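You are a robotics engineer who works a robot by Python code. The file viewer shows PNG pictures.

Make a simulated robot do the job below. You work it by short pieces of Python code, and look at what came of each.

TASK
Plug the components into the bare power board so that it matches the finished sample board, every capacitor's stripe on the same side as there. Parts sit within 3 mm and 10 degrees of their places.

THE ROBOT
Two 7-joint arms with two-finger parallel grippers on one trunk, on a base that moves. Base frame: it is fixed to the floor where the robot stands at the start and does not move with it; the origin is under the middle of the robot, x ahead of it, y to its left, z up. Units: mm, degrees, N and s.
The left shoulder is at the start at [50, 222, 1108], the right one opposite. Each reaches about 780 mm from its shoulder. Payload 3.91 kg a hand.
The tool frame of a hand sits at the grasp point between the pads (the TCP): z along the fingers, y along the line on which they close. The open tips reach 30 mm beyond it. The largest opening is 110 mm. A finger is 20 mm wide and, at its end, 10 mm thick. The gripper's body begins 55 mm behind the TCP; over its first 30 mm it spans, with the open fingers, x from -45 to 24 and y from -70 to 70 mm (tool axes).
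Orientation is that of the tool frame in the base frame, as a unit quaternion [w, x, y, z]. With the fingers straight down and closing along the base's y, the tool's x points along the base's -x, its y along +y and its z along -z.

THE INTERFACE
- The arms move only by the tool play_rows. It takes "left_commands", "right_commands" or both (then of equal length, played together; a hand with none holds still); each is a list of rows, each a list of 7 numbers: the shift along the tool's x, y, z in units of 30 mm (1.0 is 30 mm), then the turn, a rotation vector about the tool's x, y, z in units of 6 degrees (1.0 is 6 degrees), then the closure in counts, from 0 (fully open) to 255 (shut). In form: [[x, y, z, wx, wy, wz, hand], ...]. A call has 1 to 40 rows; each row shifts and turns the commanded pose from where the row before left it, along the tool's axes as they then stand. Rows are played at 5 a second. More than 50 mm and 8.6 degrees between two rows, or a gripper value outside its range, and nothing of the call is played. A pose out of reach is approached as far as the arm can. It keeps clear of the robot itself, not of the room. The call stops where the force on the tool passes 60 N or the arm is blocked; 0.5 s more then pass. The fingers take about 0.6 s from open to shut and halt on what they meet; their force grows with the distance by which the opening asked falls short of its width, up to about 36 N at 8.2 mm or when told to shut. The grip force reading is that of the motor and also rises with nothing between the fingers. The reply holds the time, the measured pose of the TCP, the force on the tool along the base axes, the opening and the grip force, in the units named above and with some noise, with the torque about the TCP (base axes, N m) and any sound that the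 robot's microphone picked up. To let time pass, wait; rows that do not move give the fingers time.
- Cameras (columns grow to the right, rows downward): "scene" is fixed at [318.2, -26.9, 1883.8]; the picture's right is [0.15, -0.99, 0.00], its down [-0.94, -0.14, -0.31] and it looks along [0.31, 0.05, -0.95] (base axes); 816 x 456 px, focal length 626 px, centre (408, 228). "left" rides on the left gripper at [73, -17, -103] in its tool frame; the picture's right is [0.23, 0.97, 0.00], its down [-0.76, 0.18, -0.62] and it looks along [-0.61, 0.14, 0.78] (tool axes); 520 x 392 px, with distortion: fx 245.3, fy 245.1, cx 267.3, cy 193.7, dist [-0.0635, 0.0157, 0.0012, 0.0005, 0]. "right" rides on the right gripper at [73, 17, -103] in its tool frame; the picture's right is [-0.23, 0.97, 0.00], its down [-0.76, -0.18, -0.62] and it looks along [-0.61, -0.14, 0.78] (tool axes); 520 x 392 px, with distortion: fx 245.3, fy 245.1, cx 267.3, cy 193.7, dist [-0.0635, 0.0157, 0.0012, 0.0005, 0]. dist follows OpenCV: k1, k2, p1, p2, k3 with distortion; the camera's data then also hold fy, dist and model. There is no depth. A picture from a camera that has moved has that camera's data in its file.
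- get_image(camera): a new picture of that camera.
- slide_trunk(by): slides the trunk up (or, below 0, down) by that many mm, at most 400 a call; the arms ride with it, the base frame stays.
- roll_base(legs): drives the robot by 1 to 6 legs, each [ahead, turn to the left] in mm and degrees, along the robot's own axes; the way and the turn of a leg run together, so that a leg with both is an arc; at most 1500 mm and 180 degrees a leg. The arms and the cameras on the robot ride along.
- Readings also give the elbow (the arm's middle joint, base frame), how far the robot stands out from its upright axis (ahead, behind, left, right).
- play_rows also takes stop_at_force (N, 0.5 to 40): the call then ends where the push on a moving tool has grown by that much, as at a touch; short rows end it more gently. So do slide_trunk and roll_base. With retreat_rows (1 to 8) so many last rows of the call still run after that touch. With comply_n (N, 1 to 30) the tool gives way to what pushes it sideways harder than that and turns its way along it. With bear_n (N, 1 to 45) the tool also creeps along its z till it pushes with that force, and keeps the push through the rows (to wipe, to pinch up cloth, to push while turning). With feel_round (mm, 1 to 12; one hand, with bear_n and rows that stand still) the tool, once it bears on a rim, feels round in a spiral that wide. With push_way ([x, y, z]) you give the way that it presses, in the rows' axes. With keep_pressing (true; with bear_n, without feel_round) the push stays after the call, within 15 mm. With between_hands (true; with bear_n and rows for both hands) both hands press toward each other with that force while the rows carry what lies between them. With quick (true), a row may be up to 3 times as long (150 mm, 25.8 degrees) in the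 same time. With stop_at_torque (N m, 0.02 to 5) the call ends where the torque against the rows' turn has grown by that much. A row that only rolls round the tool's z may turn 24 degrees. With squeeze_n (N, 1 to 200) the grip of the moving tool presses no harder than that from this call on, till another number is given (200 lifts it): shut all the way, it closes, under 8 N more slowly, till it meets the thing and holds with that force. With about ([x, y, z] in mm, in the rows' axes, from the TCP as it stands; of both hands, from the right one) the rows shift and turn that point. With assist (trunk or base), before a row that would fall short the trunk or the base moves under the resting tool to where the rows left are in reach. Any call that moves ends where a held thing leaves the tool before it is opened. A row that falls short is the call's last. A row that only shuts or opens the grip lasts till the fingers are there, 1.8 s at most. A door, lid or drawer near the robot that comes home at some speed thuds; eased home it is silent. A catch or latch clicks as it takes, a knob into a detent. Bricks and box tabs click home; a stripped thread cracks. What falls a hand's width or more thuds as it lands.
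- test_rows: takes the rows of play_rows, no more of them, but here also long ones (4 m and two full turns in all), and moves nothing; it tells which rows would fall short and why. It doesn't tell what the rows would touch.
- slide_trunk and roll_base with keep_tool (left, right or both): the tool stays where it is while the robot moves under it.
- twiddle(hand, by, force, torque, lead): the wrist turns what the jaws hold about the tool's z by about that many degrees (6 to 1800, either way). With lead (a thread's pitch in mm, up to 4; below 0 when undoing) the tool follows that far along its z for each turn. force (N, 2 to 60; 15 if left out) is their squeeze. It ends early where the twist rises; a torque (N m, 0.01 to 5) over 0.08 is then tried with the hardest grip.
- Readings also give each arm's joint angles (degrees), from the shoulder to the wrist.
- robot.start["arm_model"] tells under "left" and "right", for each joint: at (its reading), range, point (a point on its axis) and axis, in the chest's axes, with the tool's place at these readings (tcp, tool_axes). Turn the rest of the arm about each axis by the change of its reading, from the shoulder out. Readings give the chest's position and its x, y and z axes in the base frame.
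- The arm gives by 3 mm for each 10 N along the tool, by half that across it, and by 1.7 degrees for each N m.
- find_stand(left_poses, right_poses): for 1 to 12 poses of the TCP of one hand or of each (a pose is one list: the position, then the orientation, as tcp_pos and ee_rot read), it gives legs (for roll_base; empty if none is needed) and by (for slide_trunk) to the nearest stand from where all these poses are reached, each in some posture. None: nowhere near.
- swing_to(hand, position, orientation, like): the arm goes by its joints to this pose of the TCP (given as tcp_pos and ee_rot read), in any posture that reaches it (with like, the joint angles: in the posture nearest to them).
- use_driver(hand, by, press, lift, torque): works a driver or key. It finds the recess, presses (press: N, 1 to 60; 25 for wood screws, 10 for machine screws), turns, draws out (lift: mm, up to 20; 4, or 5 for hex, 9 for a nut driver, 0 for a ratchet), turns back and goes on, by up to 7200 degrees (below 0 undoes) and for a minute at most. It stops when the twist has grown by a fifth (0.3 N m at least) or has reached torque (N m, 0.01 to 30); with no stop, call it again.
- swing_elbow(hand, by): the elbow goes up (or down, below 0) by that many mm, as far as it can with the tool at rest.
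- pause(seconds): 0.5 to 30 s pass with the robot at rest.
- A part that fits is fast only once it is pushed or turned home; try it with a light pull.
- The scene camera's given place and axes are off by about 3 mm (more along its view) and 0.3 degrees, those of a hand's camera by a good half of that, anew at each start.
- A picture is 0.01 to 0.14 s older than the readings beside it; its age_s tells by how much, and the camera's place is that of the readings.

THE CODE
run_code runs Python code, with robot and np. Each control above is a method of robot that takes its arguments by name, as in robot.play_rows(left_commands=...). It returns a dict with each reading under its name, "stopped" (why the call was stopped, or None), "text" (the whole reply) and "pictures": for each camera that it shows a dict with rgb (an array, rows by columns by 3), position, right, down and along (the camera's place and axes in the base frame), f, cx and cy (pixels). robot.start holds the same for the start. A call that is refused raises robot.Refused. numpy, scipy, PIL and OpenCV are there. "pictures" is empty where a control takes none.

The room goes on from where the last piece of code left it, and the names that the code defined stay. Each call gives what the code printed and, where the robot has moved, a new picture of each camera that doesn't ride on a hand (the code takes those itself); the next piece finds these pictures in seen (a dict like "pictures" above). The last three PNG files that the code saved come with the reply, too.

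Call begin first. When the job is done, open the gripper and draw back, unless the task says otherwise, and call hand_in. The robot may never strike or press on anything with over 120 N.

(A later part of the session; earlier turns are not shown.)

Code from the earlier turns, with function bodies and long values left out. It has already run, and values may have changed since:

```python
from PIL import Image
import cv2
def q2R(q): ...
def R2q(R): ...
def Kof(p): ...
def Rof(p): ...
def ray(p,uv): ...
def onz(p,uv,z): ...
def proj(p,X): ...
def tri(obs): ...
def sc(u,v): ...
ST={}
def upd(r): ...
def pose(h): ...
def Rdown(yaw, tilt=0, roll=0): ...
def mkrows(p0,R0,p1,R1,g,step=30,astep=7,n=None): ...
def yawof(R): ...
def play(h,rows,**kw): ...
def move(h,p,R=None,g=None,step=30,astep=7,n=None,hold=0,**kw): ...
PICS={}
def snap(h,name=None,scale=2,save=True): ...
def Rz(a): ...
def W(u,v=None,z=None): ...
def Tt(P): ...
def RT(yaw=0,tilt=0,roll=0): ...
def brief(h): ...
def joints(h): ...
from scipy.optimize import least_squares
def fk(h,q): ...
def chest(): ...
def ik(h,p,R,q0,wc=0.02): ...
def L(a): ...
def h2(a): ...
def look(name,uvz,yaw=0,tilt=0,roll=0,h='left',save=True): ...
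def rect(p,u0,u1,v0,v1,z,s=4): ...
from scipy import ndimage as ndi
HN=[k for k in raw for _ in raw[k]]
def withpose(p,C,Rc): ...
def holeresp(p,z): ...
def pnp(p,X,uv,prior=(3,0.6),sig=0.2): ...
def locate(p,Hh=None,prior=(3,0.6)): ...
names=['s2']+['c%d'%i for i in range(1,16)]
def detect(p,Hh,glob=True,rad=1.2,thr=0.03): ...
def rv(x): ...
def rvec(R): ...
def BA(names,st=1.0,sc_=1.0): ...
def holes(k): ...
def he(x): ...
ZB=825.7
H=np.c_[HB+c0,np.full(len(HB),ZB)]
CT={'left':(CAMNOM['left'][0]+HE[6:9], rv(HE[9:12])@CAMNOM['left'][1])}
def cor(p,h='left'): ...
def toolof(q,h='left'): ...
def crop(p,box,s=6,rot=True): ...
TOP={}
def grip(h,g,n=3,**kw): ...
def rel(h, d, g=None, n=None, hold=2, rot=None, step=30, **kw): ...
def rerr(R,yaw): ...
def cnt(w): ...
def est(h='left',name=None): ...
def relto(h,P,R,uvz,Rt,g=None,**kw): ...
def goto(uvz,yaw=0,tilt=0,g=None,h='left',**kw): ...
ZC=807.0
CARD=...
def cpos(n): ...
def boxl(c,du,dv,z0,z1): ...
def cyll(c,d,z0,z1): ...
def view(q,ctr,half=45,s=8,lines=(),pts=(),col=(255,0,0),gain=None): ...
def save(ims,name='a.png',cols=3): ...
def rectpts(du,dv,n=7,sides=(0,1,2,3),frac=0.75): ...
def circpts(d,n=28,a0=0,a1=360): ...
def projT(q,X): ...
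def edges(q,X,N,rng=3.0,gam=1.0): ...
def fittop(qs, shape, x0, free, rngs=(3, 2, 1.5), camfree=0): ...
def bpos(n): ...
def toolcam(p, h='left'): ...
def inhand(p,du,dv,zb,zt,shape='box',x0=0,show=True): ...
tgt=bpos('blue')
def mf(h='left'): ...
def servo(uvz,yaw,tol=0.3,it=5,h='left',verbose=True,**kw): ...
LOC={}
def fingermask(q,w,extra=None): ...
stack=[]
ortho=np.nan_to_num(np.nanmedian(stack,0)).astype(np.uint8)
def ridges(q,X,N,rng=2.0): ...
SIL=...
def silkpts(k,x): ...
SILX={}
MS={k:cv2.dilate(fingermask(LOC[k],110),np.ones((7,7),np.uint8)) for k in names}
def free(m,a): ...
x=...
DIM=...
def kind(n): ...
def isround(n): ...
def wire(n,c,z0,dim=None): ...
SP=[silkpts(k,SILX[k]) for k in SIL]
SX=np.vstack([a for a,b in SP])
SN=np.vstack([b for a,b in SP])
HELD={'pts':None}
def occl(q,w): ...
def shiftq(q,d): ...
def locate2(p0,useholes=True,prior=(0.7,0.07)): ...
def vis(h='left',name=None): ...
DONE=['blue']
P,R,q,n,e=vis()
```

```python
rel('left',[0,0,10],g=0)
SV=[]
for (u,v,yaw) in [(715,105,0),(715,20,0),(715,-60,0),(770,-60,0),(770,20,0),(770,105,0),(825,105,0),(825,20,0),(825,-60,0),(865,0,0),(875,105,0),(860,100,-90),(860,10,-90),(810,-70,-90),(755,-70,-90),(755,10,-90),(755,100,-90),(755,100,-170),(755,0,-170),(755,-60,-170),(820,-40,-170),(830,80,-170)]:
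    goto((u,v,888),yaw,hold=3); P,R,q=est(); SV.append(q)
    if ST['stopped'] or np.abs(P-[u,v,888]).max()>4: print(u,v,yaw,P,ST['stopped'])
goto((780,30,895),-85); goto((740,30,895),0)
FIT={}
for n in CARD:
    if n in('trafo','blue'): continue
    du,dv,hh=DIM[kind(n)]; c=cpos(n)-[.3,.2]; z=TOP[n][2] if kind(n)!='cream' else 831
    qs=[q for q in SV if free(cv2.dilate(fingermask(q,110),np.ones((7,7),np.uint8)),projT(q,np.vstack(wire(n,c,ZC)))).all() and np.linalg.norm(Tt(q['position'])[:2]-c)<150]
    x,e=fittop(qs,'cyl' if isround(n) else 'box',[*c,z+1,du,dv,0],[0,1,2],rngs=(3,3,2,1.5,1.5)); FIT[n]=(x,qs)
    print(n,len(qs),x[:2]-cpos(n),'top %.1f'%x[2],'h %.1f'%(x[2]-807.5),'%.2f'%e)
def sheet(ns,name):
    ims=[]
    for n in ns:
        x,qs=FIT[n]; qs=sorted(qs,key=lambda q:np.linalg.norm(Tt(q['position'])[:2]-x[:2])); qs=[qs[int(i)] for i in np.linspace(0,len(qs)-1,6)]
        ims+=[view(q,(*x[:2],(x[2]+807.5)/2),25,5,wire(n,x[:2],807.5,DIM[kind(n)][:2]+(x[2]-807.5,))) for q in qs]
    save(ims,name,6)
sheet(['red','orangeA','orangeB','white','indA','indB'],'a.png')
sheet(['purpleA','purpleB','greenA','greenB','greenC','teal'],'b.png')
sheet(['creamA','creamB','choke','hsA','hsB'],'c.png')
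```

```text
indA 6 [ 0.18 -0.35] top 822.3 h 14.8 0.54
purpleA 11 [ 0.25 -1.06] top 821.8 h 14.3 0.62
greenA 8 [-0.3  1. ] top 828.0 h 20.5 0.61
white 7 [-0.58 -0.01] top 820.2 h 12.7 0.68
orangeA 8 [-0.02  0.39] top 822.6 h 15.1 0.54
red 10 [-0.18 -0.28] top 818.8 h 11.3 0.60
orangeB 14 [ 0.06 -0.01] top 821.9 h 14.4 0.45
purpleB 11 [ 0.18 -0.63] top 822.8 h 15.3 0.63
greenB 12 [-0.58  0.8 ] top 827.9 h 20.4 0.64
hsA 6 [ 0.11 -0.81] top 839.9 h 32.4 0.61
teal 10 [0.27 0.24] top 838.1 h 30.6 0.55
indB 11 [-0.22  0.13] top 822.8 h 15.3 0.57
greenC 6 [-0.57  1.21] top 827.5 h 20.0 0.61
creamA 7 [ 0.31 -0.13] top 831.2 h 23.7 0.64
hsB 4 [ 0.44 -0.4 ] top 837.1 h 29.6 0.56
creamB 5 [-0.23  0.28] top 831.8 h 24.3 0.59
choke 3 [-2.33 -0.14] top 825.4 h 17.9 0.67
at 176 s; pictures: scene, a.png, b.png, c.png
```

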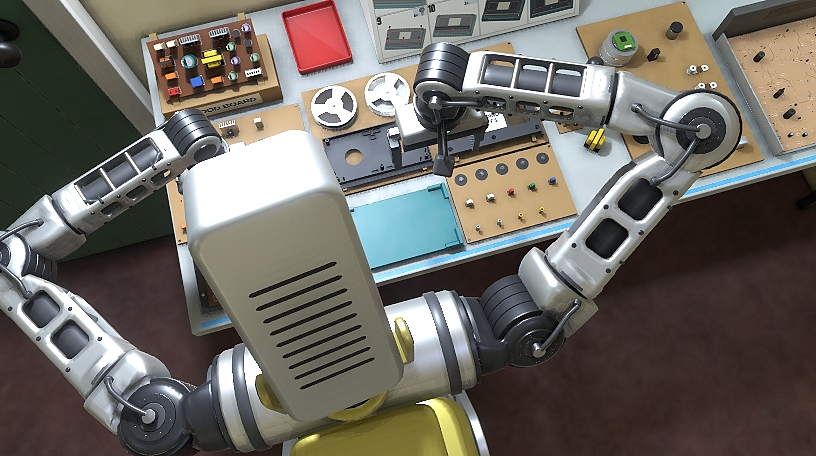

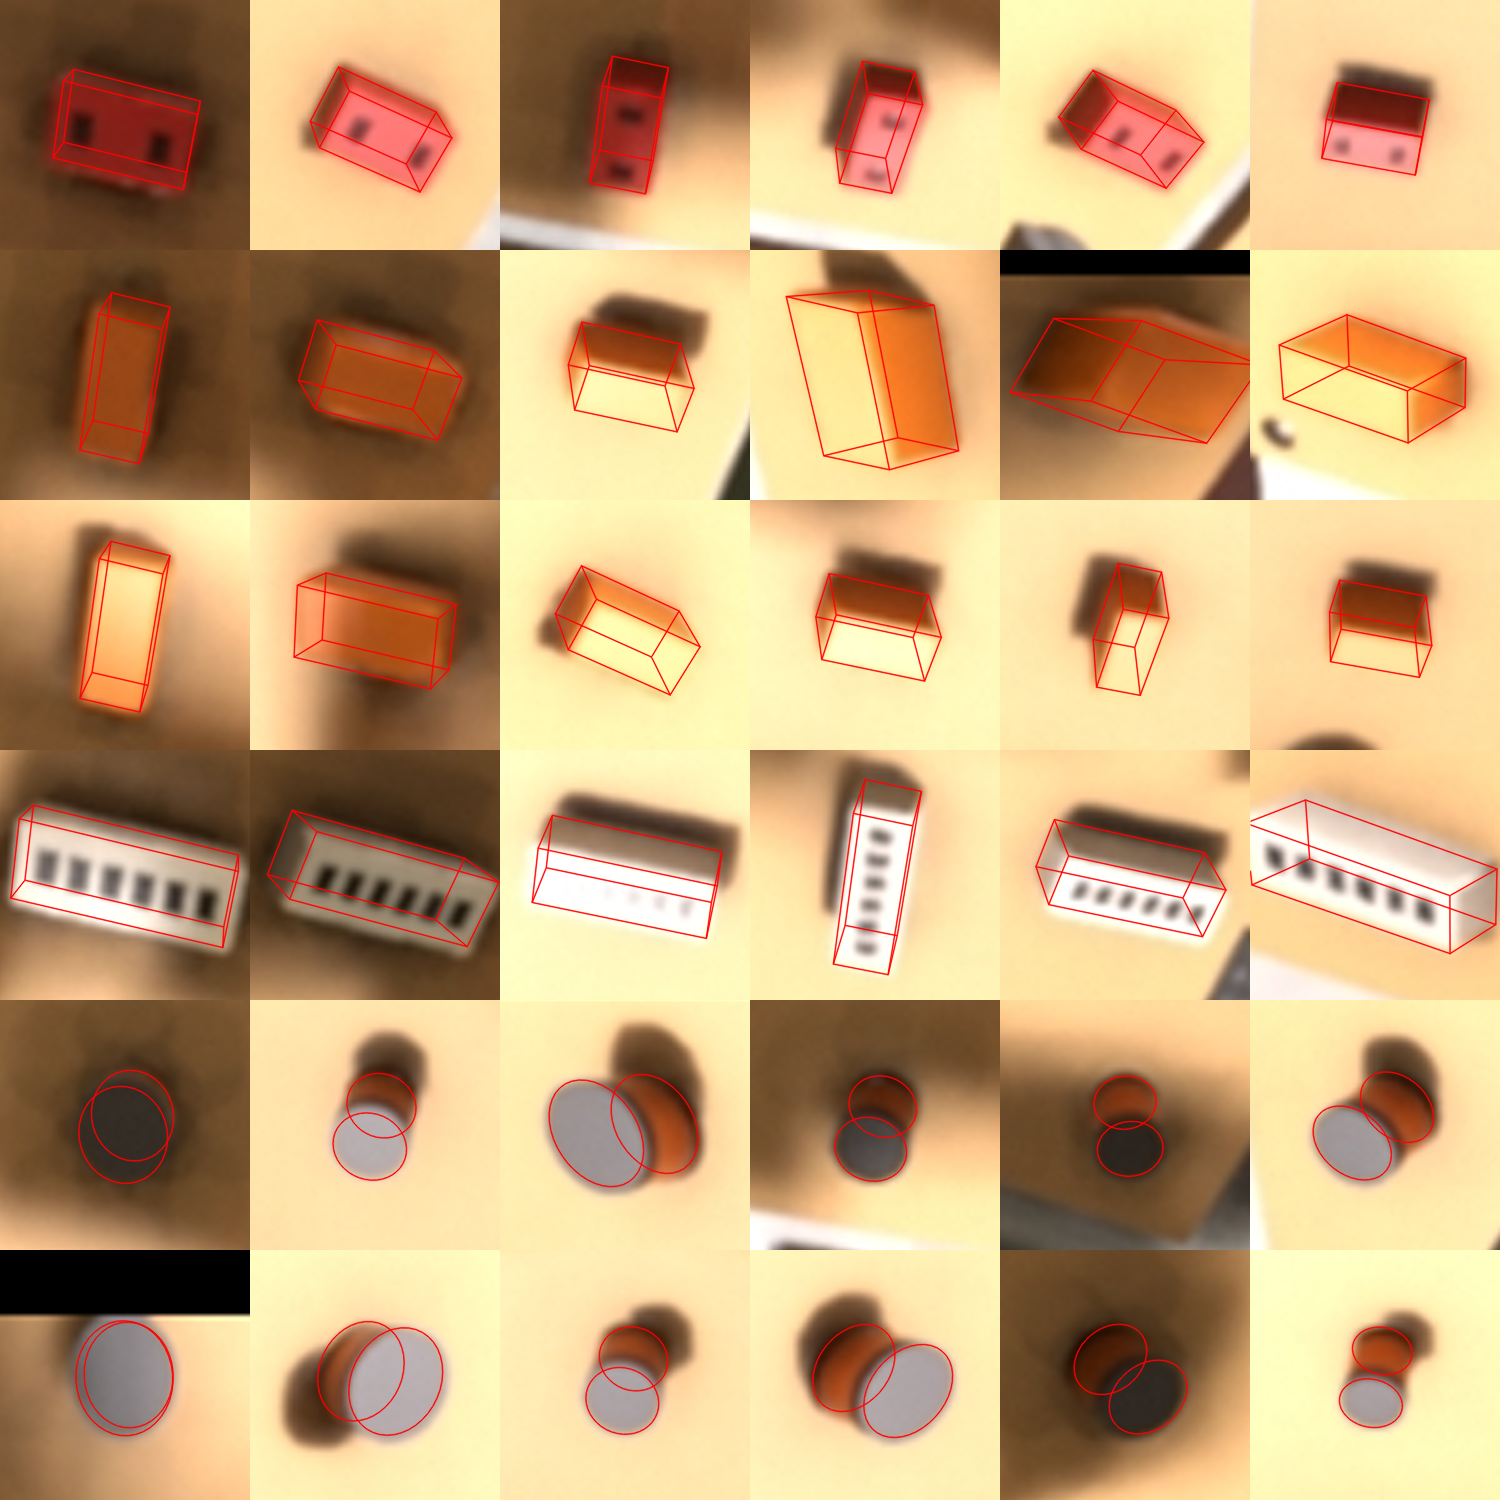

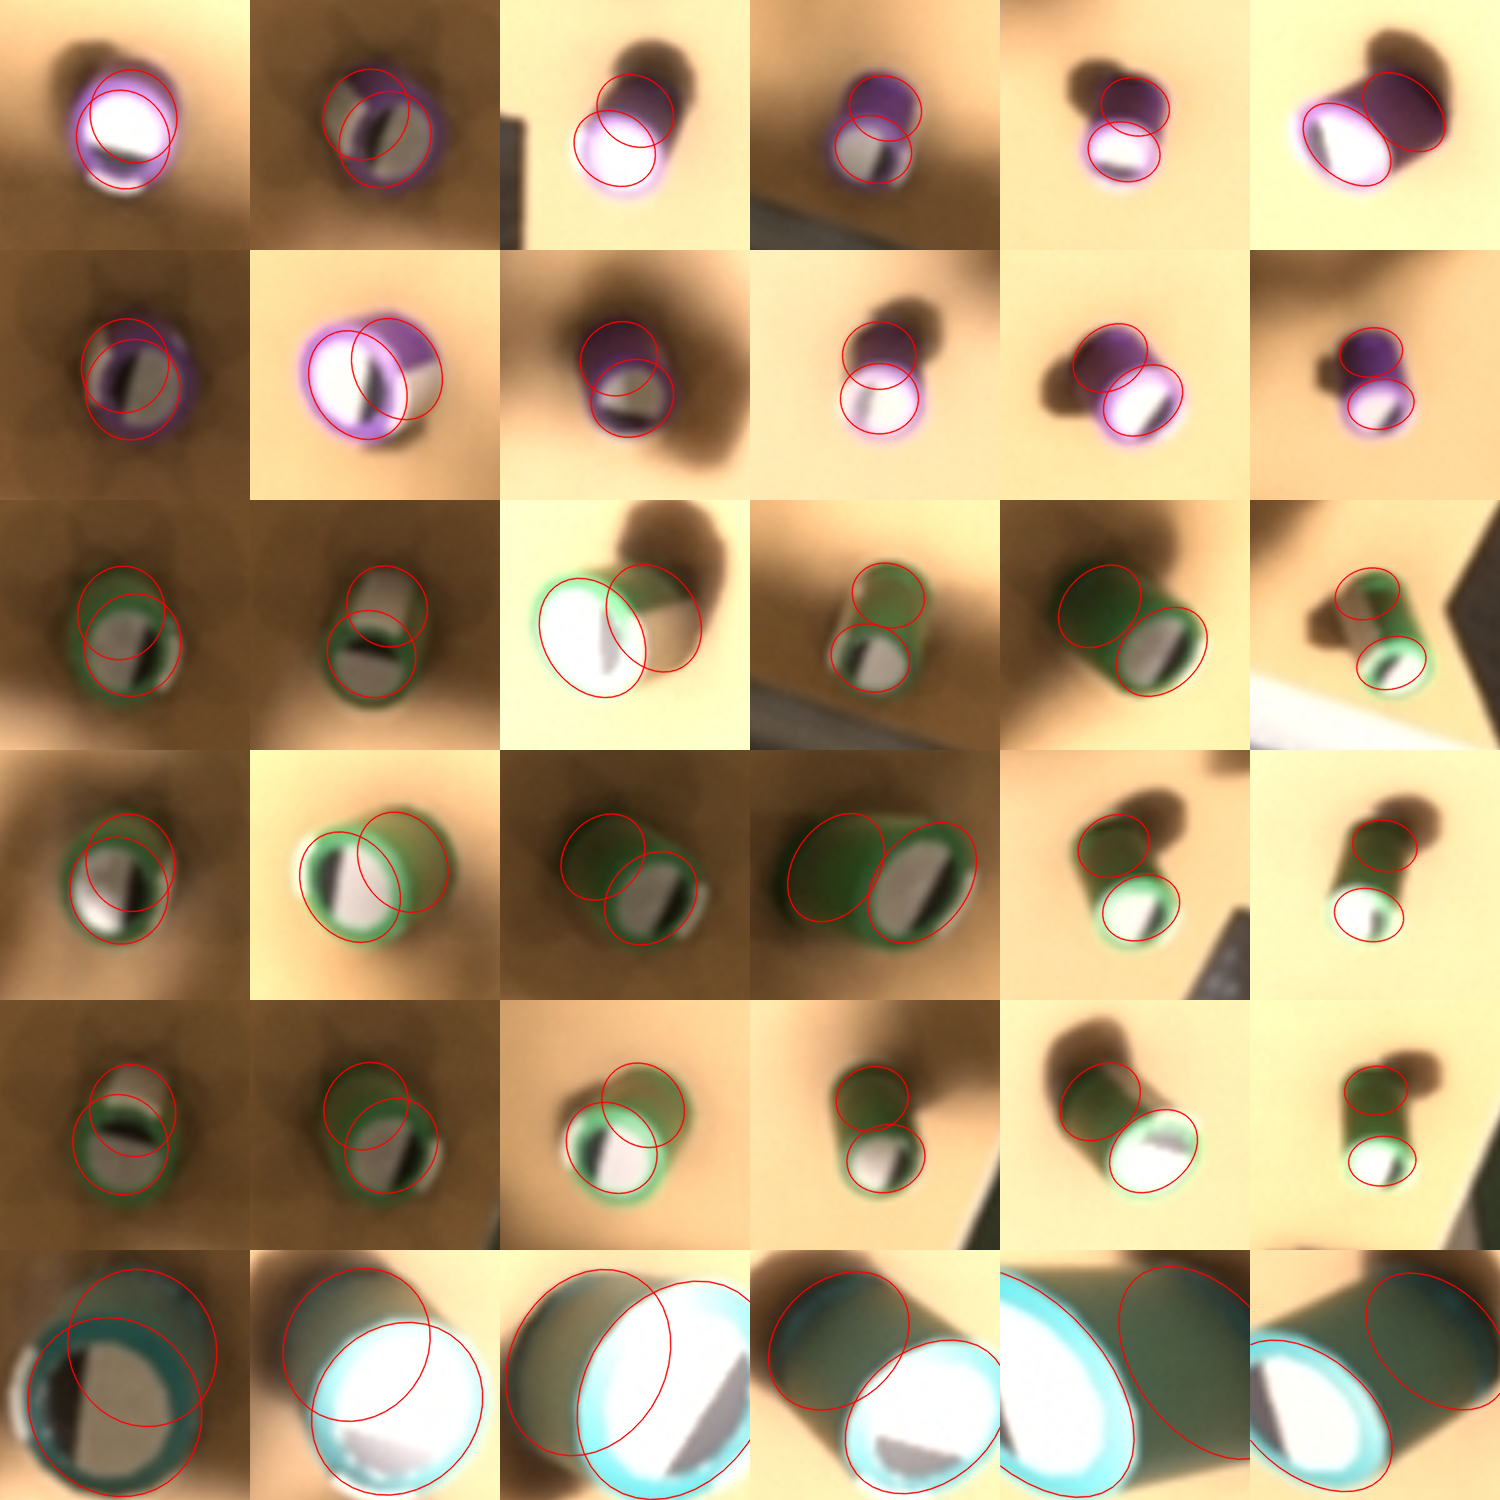

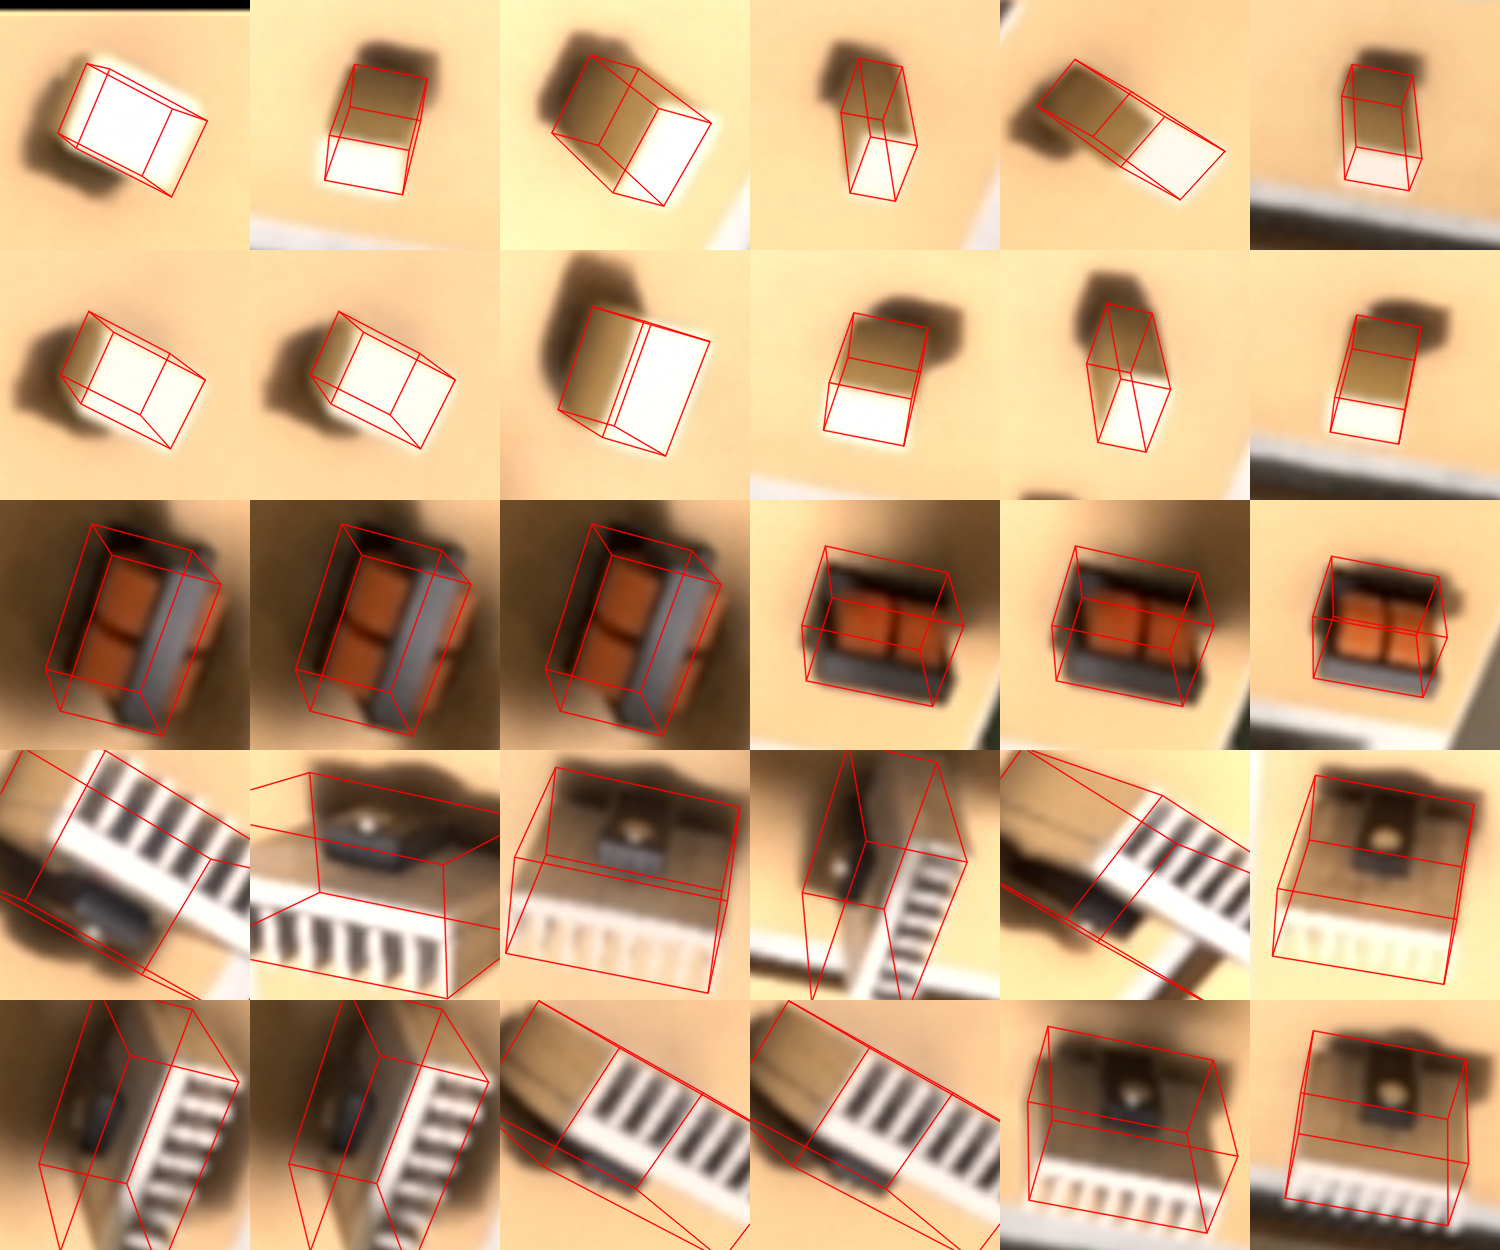

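```python
DIM.update({'red':(9,17,12),'orange':(8,17,15),'white':(9,27,13.5),'ind':(11,11,15),'purple':(12,12,16),'green':(12,12,21.5),'teal':(21,21,31),'cream':(8,12,24),'choke':(15,21,22),'hs':(15,29,32)})
ZC=807.8
G={}
def heard(r): return [l for l in r['text'].split('\n') if l.startswith('heard')]
def tooldims(n,yaw):
    du,dv,hh=DIM[kind(n)]; return ((du,dv) if round(yaw/90)%2==0 else (dv,du))+(hh,)
def approach(n,yaw,tip,c=None,zsafe=890,extra=12):
    dx,dy,hh=tooldims(n,yaw); c=cpos(n) if c is None else np.array(c); zt=ZC+tip+30
    P,R,q=est()
    if P[2]<zsafe-4: rel('left',[0,0,zsafe-P[2]])
    goto((*c,zsafe),yaw,g=cnt(dy+extra),hold=3)
    P,R,q=est(); d=np.r_[c,ZC+hh+34]-P
    rel('left',d,rot=-rerr(R,yaw)*.6,hold=3)
    P,R,q=est(); e1=c-P[:2]
    rel('left',[*(e1*.6),zt-P[2]],rot=-rerr(R,yaw)*.5,hold=3,stop_at_force=5)
    assert not ST['stopped']
    P,R,q=est(); e2=c-P[:2]; e=(e2+e1*.4)/2
    if np.abs(e).max()>0.6 or abs(zt-P[2])>1.2:
        rel('left',[*e,(zt-P[2])*.6],hold=3,stop_at_force=5); P,R,q=est()
    print('at part: err',P-[*c,zt],'rot',rerr(R,yaw),'F',mf())
    G.clear(); G.update(n=n,yaw=yaw,c=c,Ps=[P],dims=(dx,dy,hh),q0=q)
    return q
def close_lift(sq=30,up=28):
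    n,yaw,c=G['n'],G['yaw'],G['c']; dx,dy,hh=G['dims']
    grip('left',255,n=2,squeeze_n=sq); upd(robot.pause(seconds=0.5))
    P,R,q=est(); G['Ps'].append(P); G['qg']=q; print('closed w',ST['left_width'],'F',mf(),'P',P-[*c,0])
    assert abs(ST['left_width']-dy)<2.5
    rel('left',[0,0,4],hold=2,stop_at_force=15); P1,R1,q1=est(); F1=mf()
    assert not ST['stopped']
    rel('left',[0,0,6],hold=2,stop_at_force=15); P2,R2,q2=est(); F2=mf()
    assert not ST['stopped']
    rel('left',[0,0,up-10],hold=2); P3,R3,q3=est()
    zg=np.mean([p[2] for p in G['Ps']]*1+[P1[2]-4,P2[2]-10]); G['zb']=ZC-zg
    xs=[(Rz(yaw).T@np.r_[c-p[:2],0])[0] for p in G['Ps']+[P1]]
    x,o,im=inhand(q3,dx,dy,G['zb'],G['zb']+hh,'cyl' if isround(n) else 'box',x0=np.mean(xs))
    G.update(x=x,xr=np.mean(xs),q3=q3)
    print('lift F',F1,F2,'w',ST['left_width'],'zb %.1f'%G['zb'],'x by readings %.2f'%np.mean(xs),'x by sight %.2f'%x,o)
    HELD['pts']=np.array([(-(x+a*dx/2),b*dy/2,-z) for a in(-1,1) for b in(-1,1) for z in(G['zb'],G['zb']+hh)])
    return [view(G['q0'],(*c,ZC+hh/2),30,8,wire(n,c,ZC)),im,view(q3,(*c,ZC),30,8)]
def carry(slot,yaw,zsafe=None,gap=11.5):
    G['slot']=slot; G['pyaw']=yaw; G['seat']=ZB-G['zb']
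    T=bpos(slot)-(Rz(yaw)@[G['x'],0,0])[:2]; G['T']=T
    zs=zsafe or max(G['seat']+8+max([DIM[kind(k)][2] for k in DONE])+12,ZC+33+8+12-G['zb'])
    P,R,q=est(); rel('left',[0,0,zs-P[2]]); goto((*T,zs),yaw,hold=3)
    P,R,q,n,e=vis(); print('over slot',P-[*T,G['seat']],rerr(R,yaw),n,'%.2f'%e); G['qo']=q
    return q
def insert(gap=11.5,fmax=12.5,off=(0,0)):
    T=G['T']+off; yaw=G['pyaw']; seat=G['seat']; slot=G['slot']
    P,R,q,n,e=vis(); rel('left',np.r_[T,seat+gap+4]-P,rot=-rerr(R,yaw)*.6,hold=3,stop_at_force=4); assert not ST['stopped']
    P,R,q=servo((*T,seat+gap),yaw,tol=0.45,it=4,verbose=False,stop_at_force=4); assert not ST['stopped']
    print('hover',P-[*T,seat],rerr(R,yaw)); snapd=[]; F=0; ok=False
    for i in range(30):
        hgt=P[2]-seat; e=T-P[:2]
        if F<1.2 and hgt>7.5:
            d=np.r_[np.clip(e*.6,-.5,.5),-1.5 if np.abs(e).max()<0.6 or hgt>10.5 else -0.3]
        else: d=np.r_[0,0,-1.5 if F<9 else -1.0]
        r=rel('left',d,hold=4,stop_at_force=15); snapd+=heard(r)
        P,R,q,n,e=vis(); f=mf(); F=f[2]; print('  ',P-[*T,seat],n,'F',f,heard(r) or '')
        if ST['stopped']: break
        if F>4.5 and P[2]-seat>6.3: print('HIGH: pins may be on the surface'); break
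        if F>fmax:
            ok=P[2]-seat<1.6; break
    G['F']=F; G['snap']=snapd; G['qi']=q; print('seated' if ok else 'NOT seated',snapd)
    return ok
def release(extra=5,up=32):
    slot=G['slot']; dx,dy,hh=G['dims']
    rel('left',[0,0,max(0,(G['F']-3)*.3)],hold=3)
    grip('left',cnt(dy+extra),n=3); print('open',ST['left_width'],mf())
    HELD['pts']=None; DONE.append(slot)
    rel('left',[0,0,12],hold=1,stop_at_force=6); assert not ST['stopped']
    rel('left',[0,0,up-12],hold=2); grip('left',cnt(dy+25))
    P,R,q,n,e=vis(); c=bpos(slot)
    return [view(q,(*c,ZB+hh/2),30,8,wire(slot,c,ZB)),view(q,(*c,ZB+hh/2),30,8,gain=.7)]
approach('red',0,3.0)
save(close_lift())
```

```text
at part: err [-0.29 -0.1  -0.41] rot [0.2  0.16 0.01] F [-0.1  0.  -0.2]
closed w 16.7 F [ 0.2  0.1 -0.1] P [ -0.27  -0.05 840.4 ]
lift F [-0.1  1.   0.2] [-0.1  0.1  0.4] w 16.7 zb -32.3 x by readings 0.30 x by sight 0.93 [0.84 1.02]
at 185 s; pictures: scene, a.png
```

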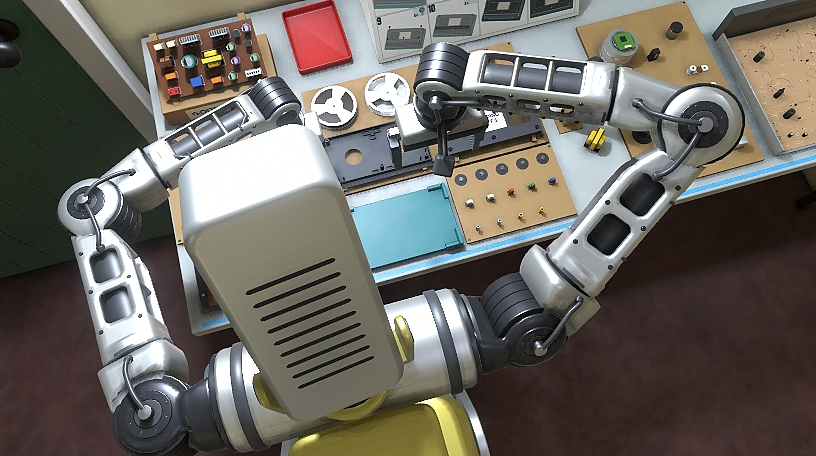

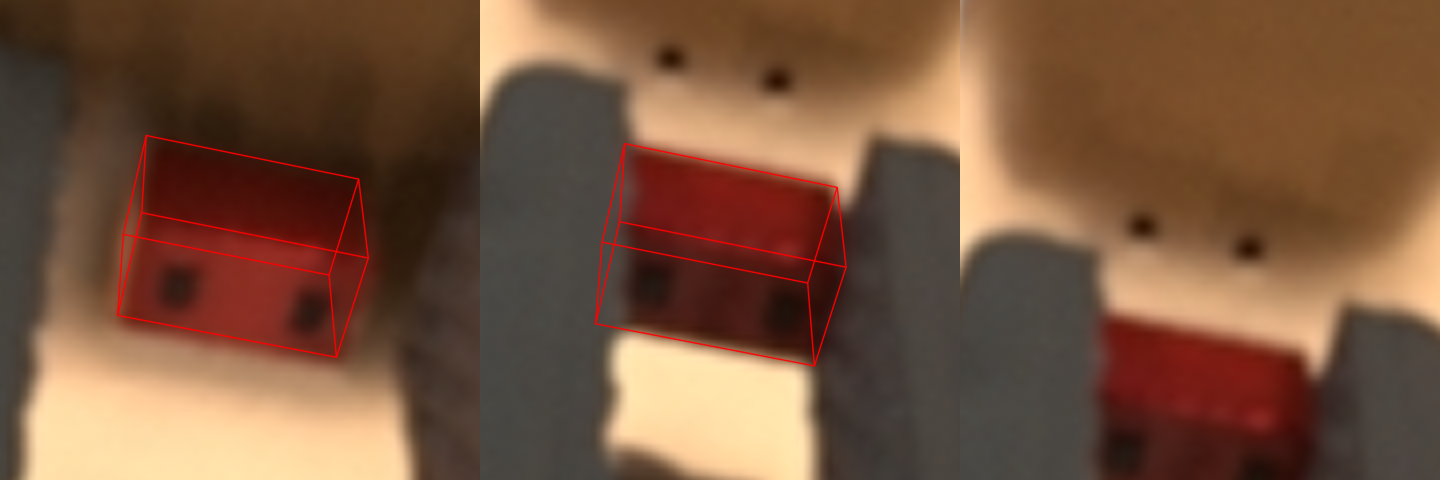

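```python
G['x']=0.6
r=upd(robot.slide_trunk(by=60)); joints('left')
q=carry('red',0); joints('left')
ok=insert(); joints('left')
ims=[view(G['qi'],(*bpos('red'),ZB+6),30,8,wire('red',bpos('red'),ZB),gain=.7)]
if ok: ims+=release()
save(ims)
```

```text
[84.4, 14.7, -92.0, 84.2, 85.0, -86.3, 69.9] elbow [ 662.12  174.45 1138.8 ] chest [ 319.15 -104.27 1167.2 ]
over slot [ 1.46  2.48 34.03] [-0.02 -0.13 -0.04] (18, 273) 0.07
[76.4, 63.8, -99.7, 142.0, 68.7, -81.5, 80.4] elbow [ 516.65  374.75 1130.7 ] chest [ 319.13 -103.82 1170.  ]
hover [-0.17  0.04 12.11] [-0.02 -0.12 -0.03]
   [-1.13 -0.46 10.68] (21, 221) F [-0.5  0.  -0.1] 
   [-1.05 -0.46  9.11] (17, 217) F [-0.2  0.   0.2] 
   [0.26 0.3  9.14] (18, 228) F [ 0.3  0.1 -0.2] 
   [-0.04 -0.73  8.09] (17, 220) F [ 0.3 -0.   0. ] 
   [-0.04 -0.71  8.12] (17, 222) F [-0.   0.2  0. ] 
   [-0.32  0.11  7.19] (16, 215) F [-1.4 -0.4  0.2] 
   [-0.4   0.68  6.25] (15, 204) F [-0.9  0.5  1.4] 
   [-0.41  0.5   5.37] (18, 200) F [-0.3  0.   3.2] 
   [-0.46  0.27  4.18] (20, 199) F [-0.7  0.4  5.5] 
   [-0.42  0.19  3.52] (11, 195) F [-0.6  0.9  6.4] 
   [-0.43  0.12  3.1 ] (19, 198) F [-1.1  1.   7.4] 
   [-0.42 -0.03  0.67] (13, 191) F [-0.8  0.4  5.7] ['heard: snap']
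   [-0.48 -0.07  0.5 ] (17, 193) F [-1.4  1.4 10.5] 
   [-0.5  -0.09  0.47] (16, 193) F [-1.4  1.6 13.7] 
seated ['heard: snap']
[72.1, 61.7, -103.7, 138.9, 61.4, -77.8, 81.5] elbow [ 521.58  370.35 1119.5 ] chest [ 318.9 -103.6 1172. ]
open 21.8 [0.2 0.  0. ]
at 216 s; pictures: scene, a.png
```

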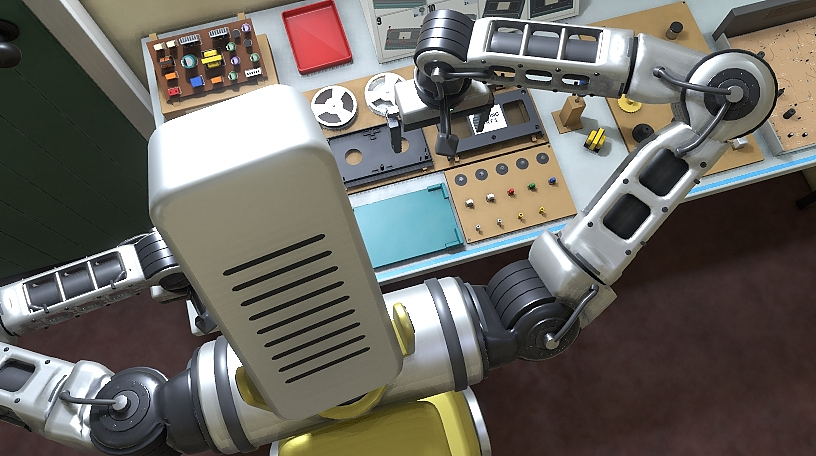

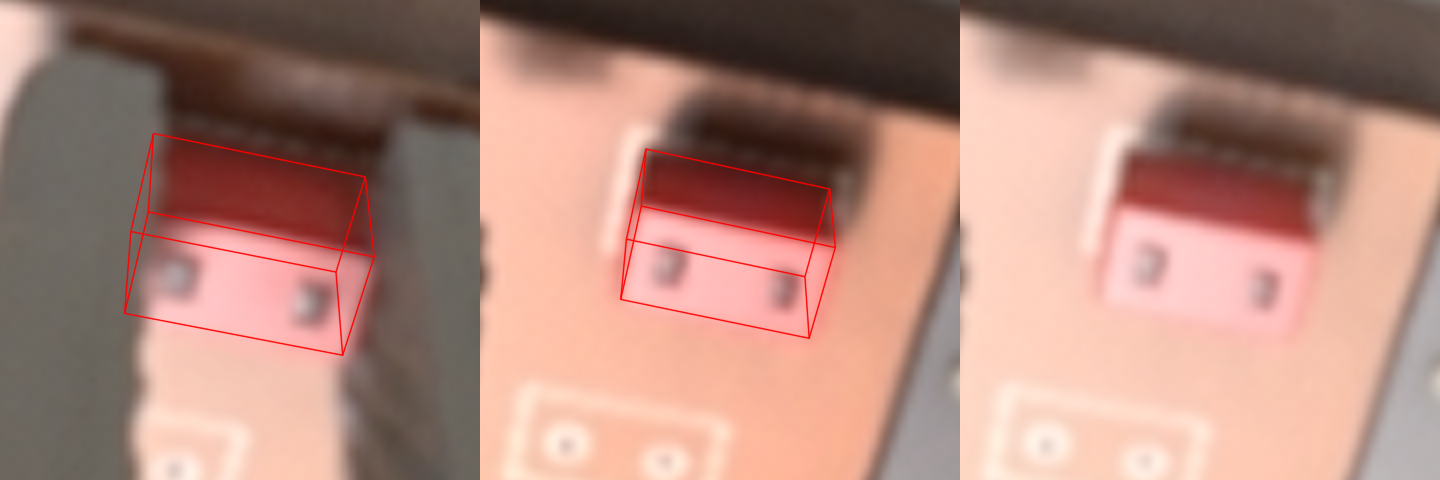

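```python
def doit(n,slot,yaw,pyaw,tip,extra=5,xw=1.0):
    approach(n,yaw,tip); ims=close_lift()
    if not abs(G['x']-G['xr'])<1.3:
        print('in-hand measures disagree'); save(ims); return False
    G['x']=xw*G['x']+(1-xw)*G['xr']
    carry(slot,pyaw); ok=insert()
    ims+=[view(G['qi'],(*bpos(slot),ZB+DIM[kind(slot)][2]/2),30,8,wire(slot,bpos(slot),ZB),gain=.7)]
    if ok: ims+=release(extra)
    save(ims,slot+'.png'); return ok
doit('orangeA','orange1',0,0,4.5)
```

```text
at part: err [-0.75 -0.88  0.18] rot [ 0.18  0.02 -0.04] F [ 0.3  0.4 -0. ]
closed w 17.0 F [-0.1 -0.1  0. ] P [  0.08  -0.98 842.2 ]
lift F [-0.2  0.5 -0.4] [ 0.1  0.3 -0.2] w 17.0 zb -34.0 x by readings 0.44 x by sight -0.26 [-0.44 -0.09]
over slot [-0.38 -0.66 36.77] [ 0.01  0.25 -0.03] (24, 295) 0.06
hover [-0.1  -0.07 11.53] [0.03 0.23 0.02]
   [-0.16 -0.08  9.45] (21, 254) F [-0.1  0.3  0. ] 
   [ 0.12 -0.01  8.02] (25, 262) F [ 0.6 -0.   0.3] 
   [ 0.18 -0.1   6.88] (25, 249) F [0.4 0.3 0.9] 
   [ 0.15 -0.17  5.81] (25, 258) F [-0.2  0.2  2.8] 
   [ 0.15 -0.24  5.3 ] (25, 255) F [-0.5  0.4  4.4] 
   [-0.09 -0.27  4.41] (26, 256) F [0.8 0.4 4.5] 
   [ 0.07 -0.12  3.64] (25, 245) F [-1.5 -0.7  6.9] 
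   [-0.08 -0.11  0.88] (24, 243) F [0.9 0.2 5.9] ['heard: snap']
   [-0.08 -0.11  0.65] (22, 236) F [1.5 0.1 7.6] 
   [ 0.08 -0.16  0.56] (16, 179) F [-1.1  2.  13.6] 
seated ['heard: snap']
open 21.7 [ 0.   0.1 -0. ]
at 249 s; pictures: scene, orange1.png
```

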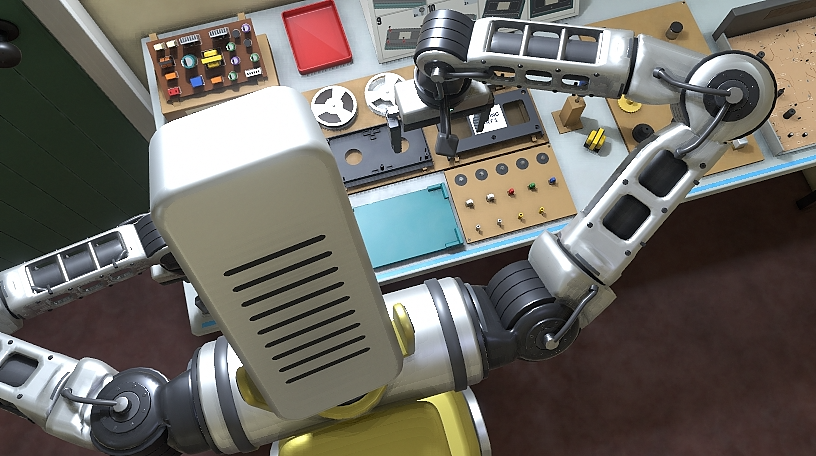

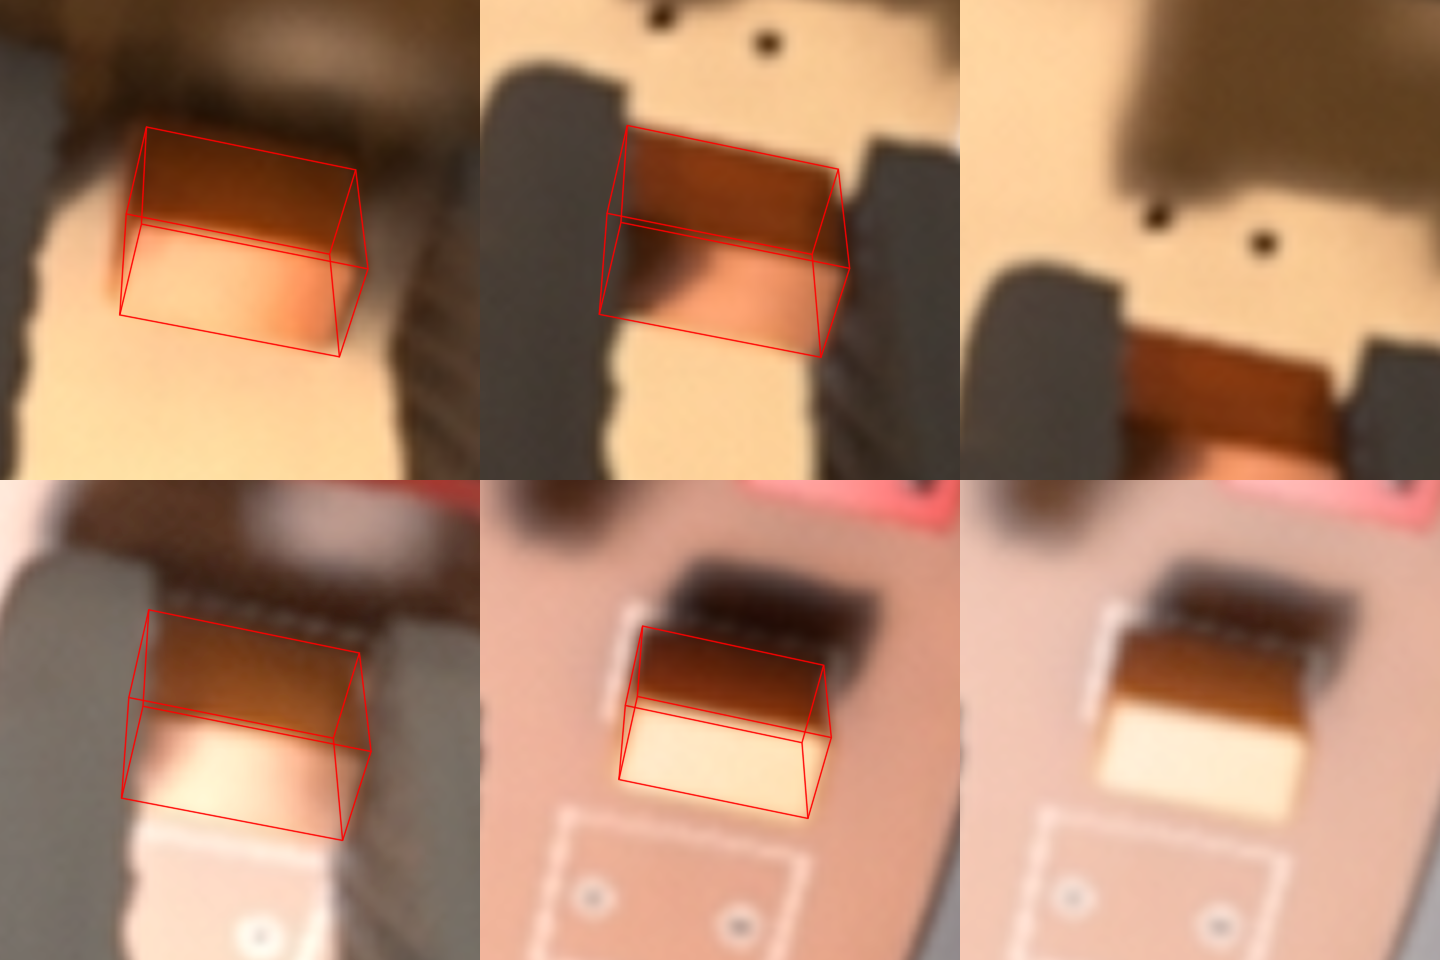

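```python
ok=doit('orangeB','orange2',0,0,4.5)
if ok: ok=doit('white','white',0,0,3.5)
```

```text
at part: err [-0.82 -0.38 -1.42] rot [ 0.    0.06 -0.01] F [ 0.  -0.1  0.3]
closed w 16.9 F [-0.4  0.   0.4] P [ -0.84  -0.43 840.88]
lift F [0.  0.3 0.3] [0.2 0.1 0.1] w 16.9 zb -33.4 x by readings 0.42 x by sight 0.60 [0.6 0.6]
over slot [ 0.1   1.89 35.98] [-0.02  0.03 -0.02] (10, 164) 0.07
hover [ 0.06 -0.32 11.26] [-0.    0.05  0.01]
   [ 0.03 -0.23  9.67] (13, 132) F [-0.1 -0.  -0. ] 
   [-0.01 -0.28  7.73] (12, 135) F [-0.1 -0.1  0.3] 
   [ 0.17 -0.27  6.79] (12, 139) F [ 0.6 -0.1  0.3] 
   [ 0.24 -0.34  5.81] (11, 134) F [0.3 0.2 1.6] 
   [ 0.22 -0.72  4.88] (11, 128) F [0.5 1.7 4.2] 
   [ 0.17 -0.74  4.48] (11, 128) F [1.5 2.3 5.7] 
   [ 0.04 -0.51  3.13] (12, 127) F [1.7 2.7 6.9] 
   [ 0.19 -0.58  1.4 ] (12, 125) F [0.4 2.8 7.6] 
   [ 0.21 -0.62 -0.1 ] (13, 123) F [0.2 2.8 7.3] ['heard: snap']
   [ 0.2  -0.62 -0.15] (13, 124) F [0.5 3.4 8.4] 
   [ 0.18 -0.64 -0.23] (13, 120) F [ 0.1  3.6 13.7] 
seated ['heard: snap']
open 21.9 [ 0.3  0.1 -0.2]
at part: err [ 0.64  0.45 -0.39] rot [ 0.21  0.09 -0.07] F [ 0.1 -0.3 -0. ]
closed w 26.8 F [-0.  -0.1  0.1] P [  0.66   0.5  840.92]
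lift F [ 0.2  0.1 -0.3] [-0.3  0.2  0.3] w 26.8 zb -33.0 x by readings -0.78 x by sight -0.52 [-0.52 -0.52]
over slot [-1.82  0.11 35.58] [-0.27 -0.02  0.06] (5, 155) 0.08
hover [-0.38 -0.18 11.23] [ 0.26 -0.15  0.09]
   [0.53 0.08 9.32] (5, 118) F [-0.1 -0.2 -0.2] 
   [0.51 0.04 8.28] (4, 114) F [0.1 0.4 0. ] 
   [-0.09  0.17  6.96] (4, 113) F [ 1.4 -0.3  0.1] 
   [-0.03  0.29  5.74] (3, 108) F [0.4 0.2 1.5] 
   [-0.01  0.17  4.65] (5, 104) F [0.2 0.3 3.7] 
   [0.04 0.08 3.73] (5, 100) F [-0.2  0.2  4.2] 
   [ 0.1  -0.12  2.54] (4, 103) F [-0.3  1.   7. ] 
   [-0.05 -0.16  2.23] (3, 105) F [1.1 0.7 7.4] 
   [-0.08 -0.26  0.44] (3, 91) F [1.7 0.2 6.1] ['heard: snap']
   [-0.05 -0.32 -0.48] (1, 90) F [1.6 0.7 8.8] 
   [ 0.07 -0.33 -0.51] (1, 94) F [-0.2  2.1 13.8] 
seated ['heard: snap']
open 31.8 [ 0.2 -0.1 -0.1]
at 317 s; pictures: scene, orange2.png, white.png
```

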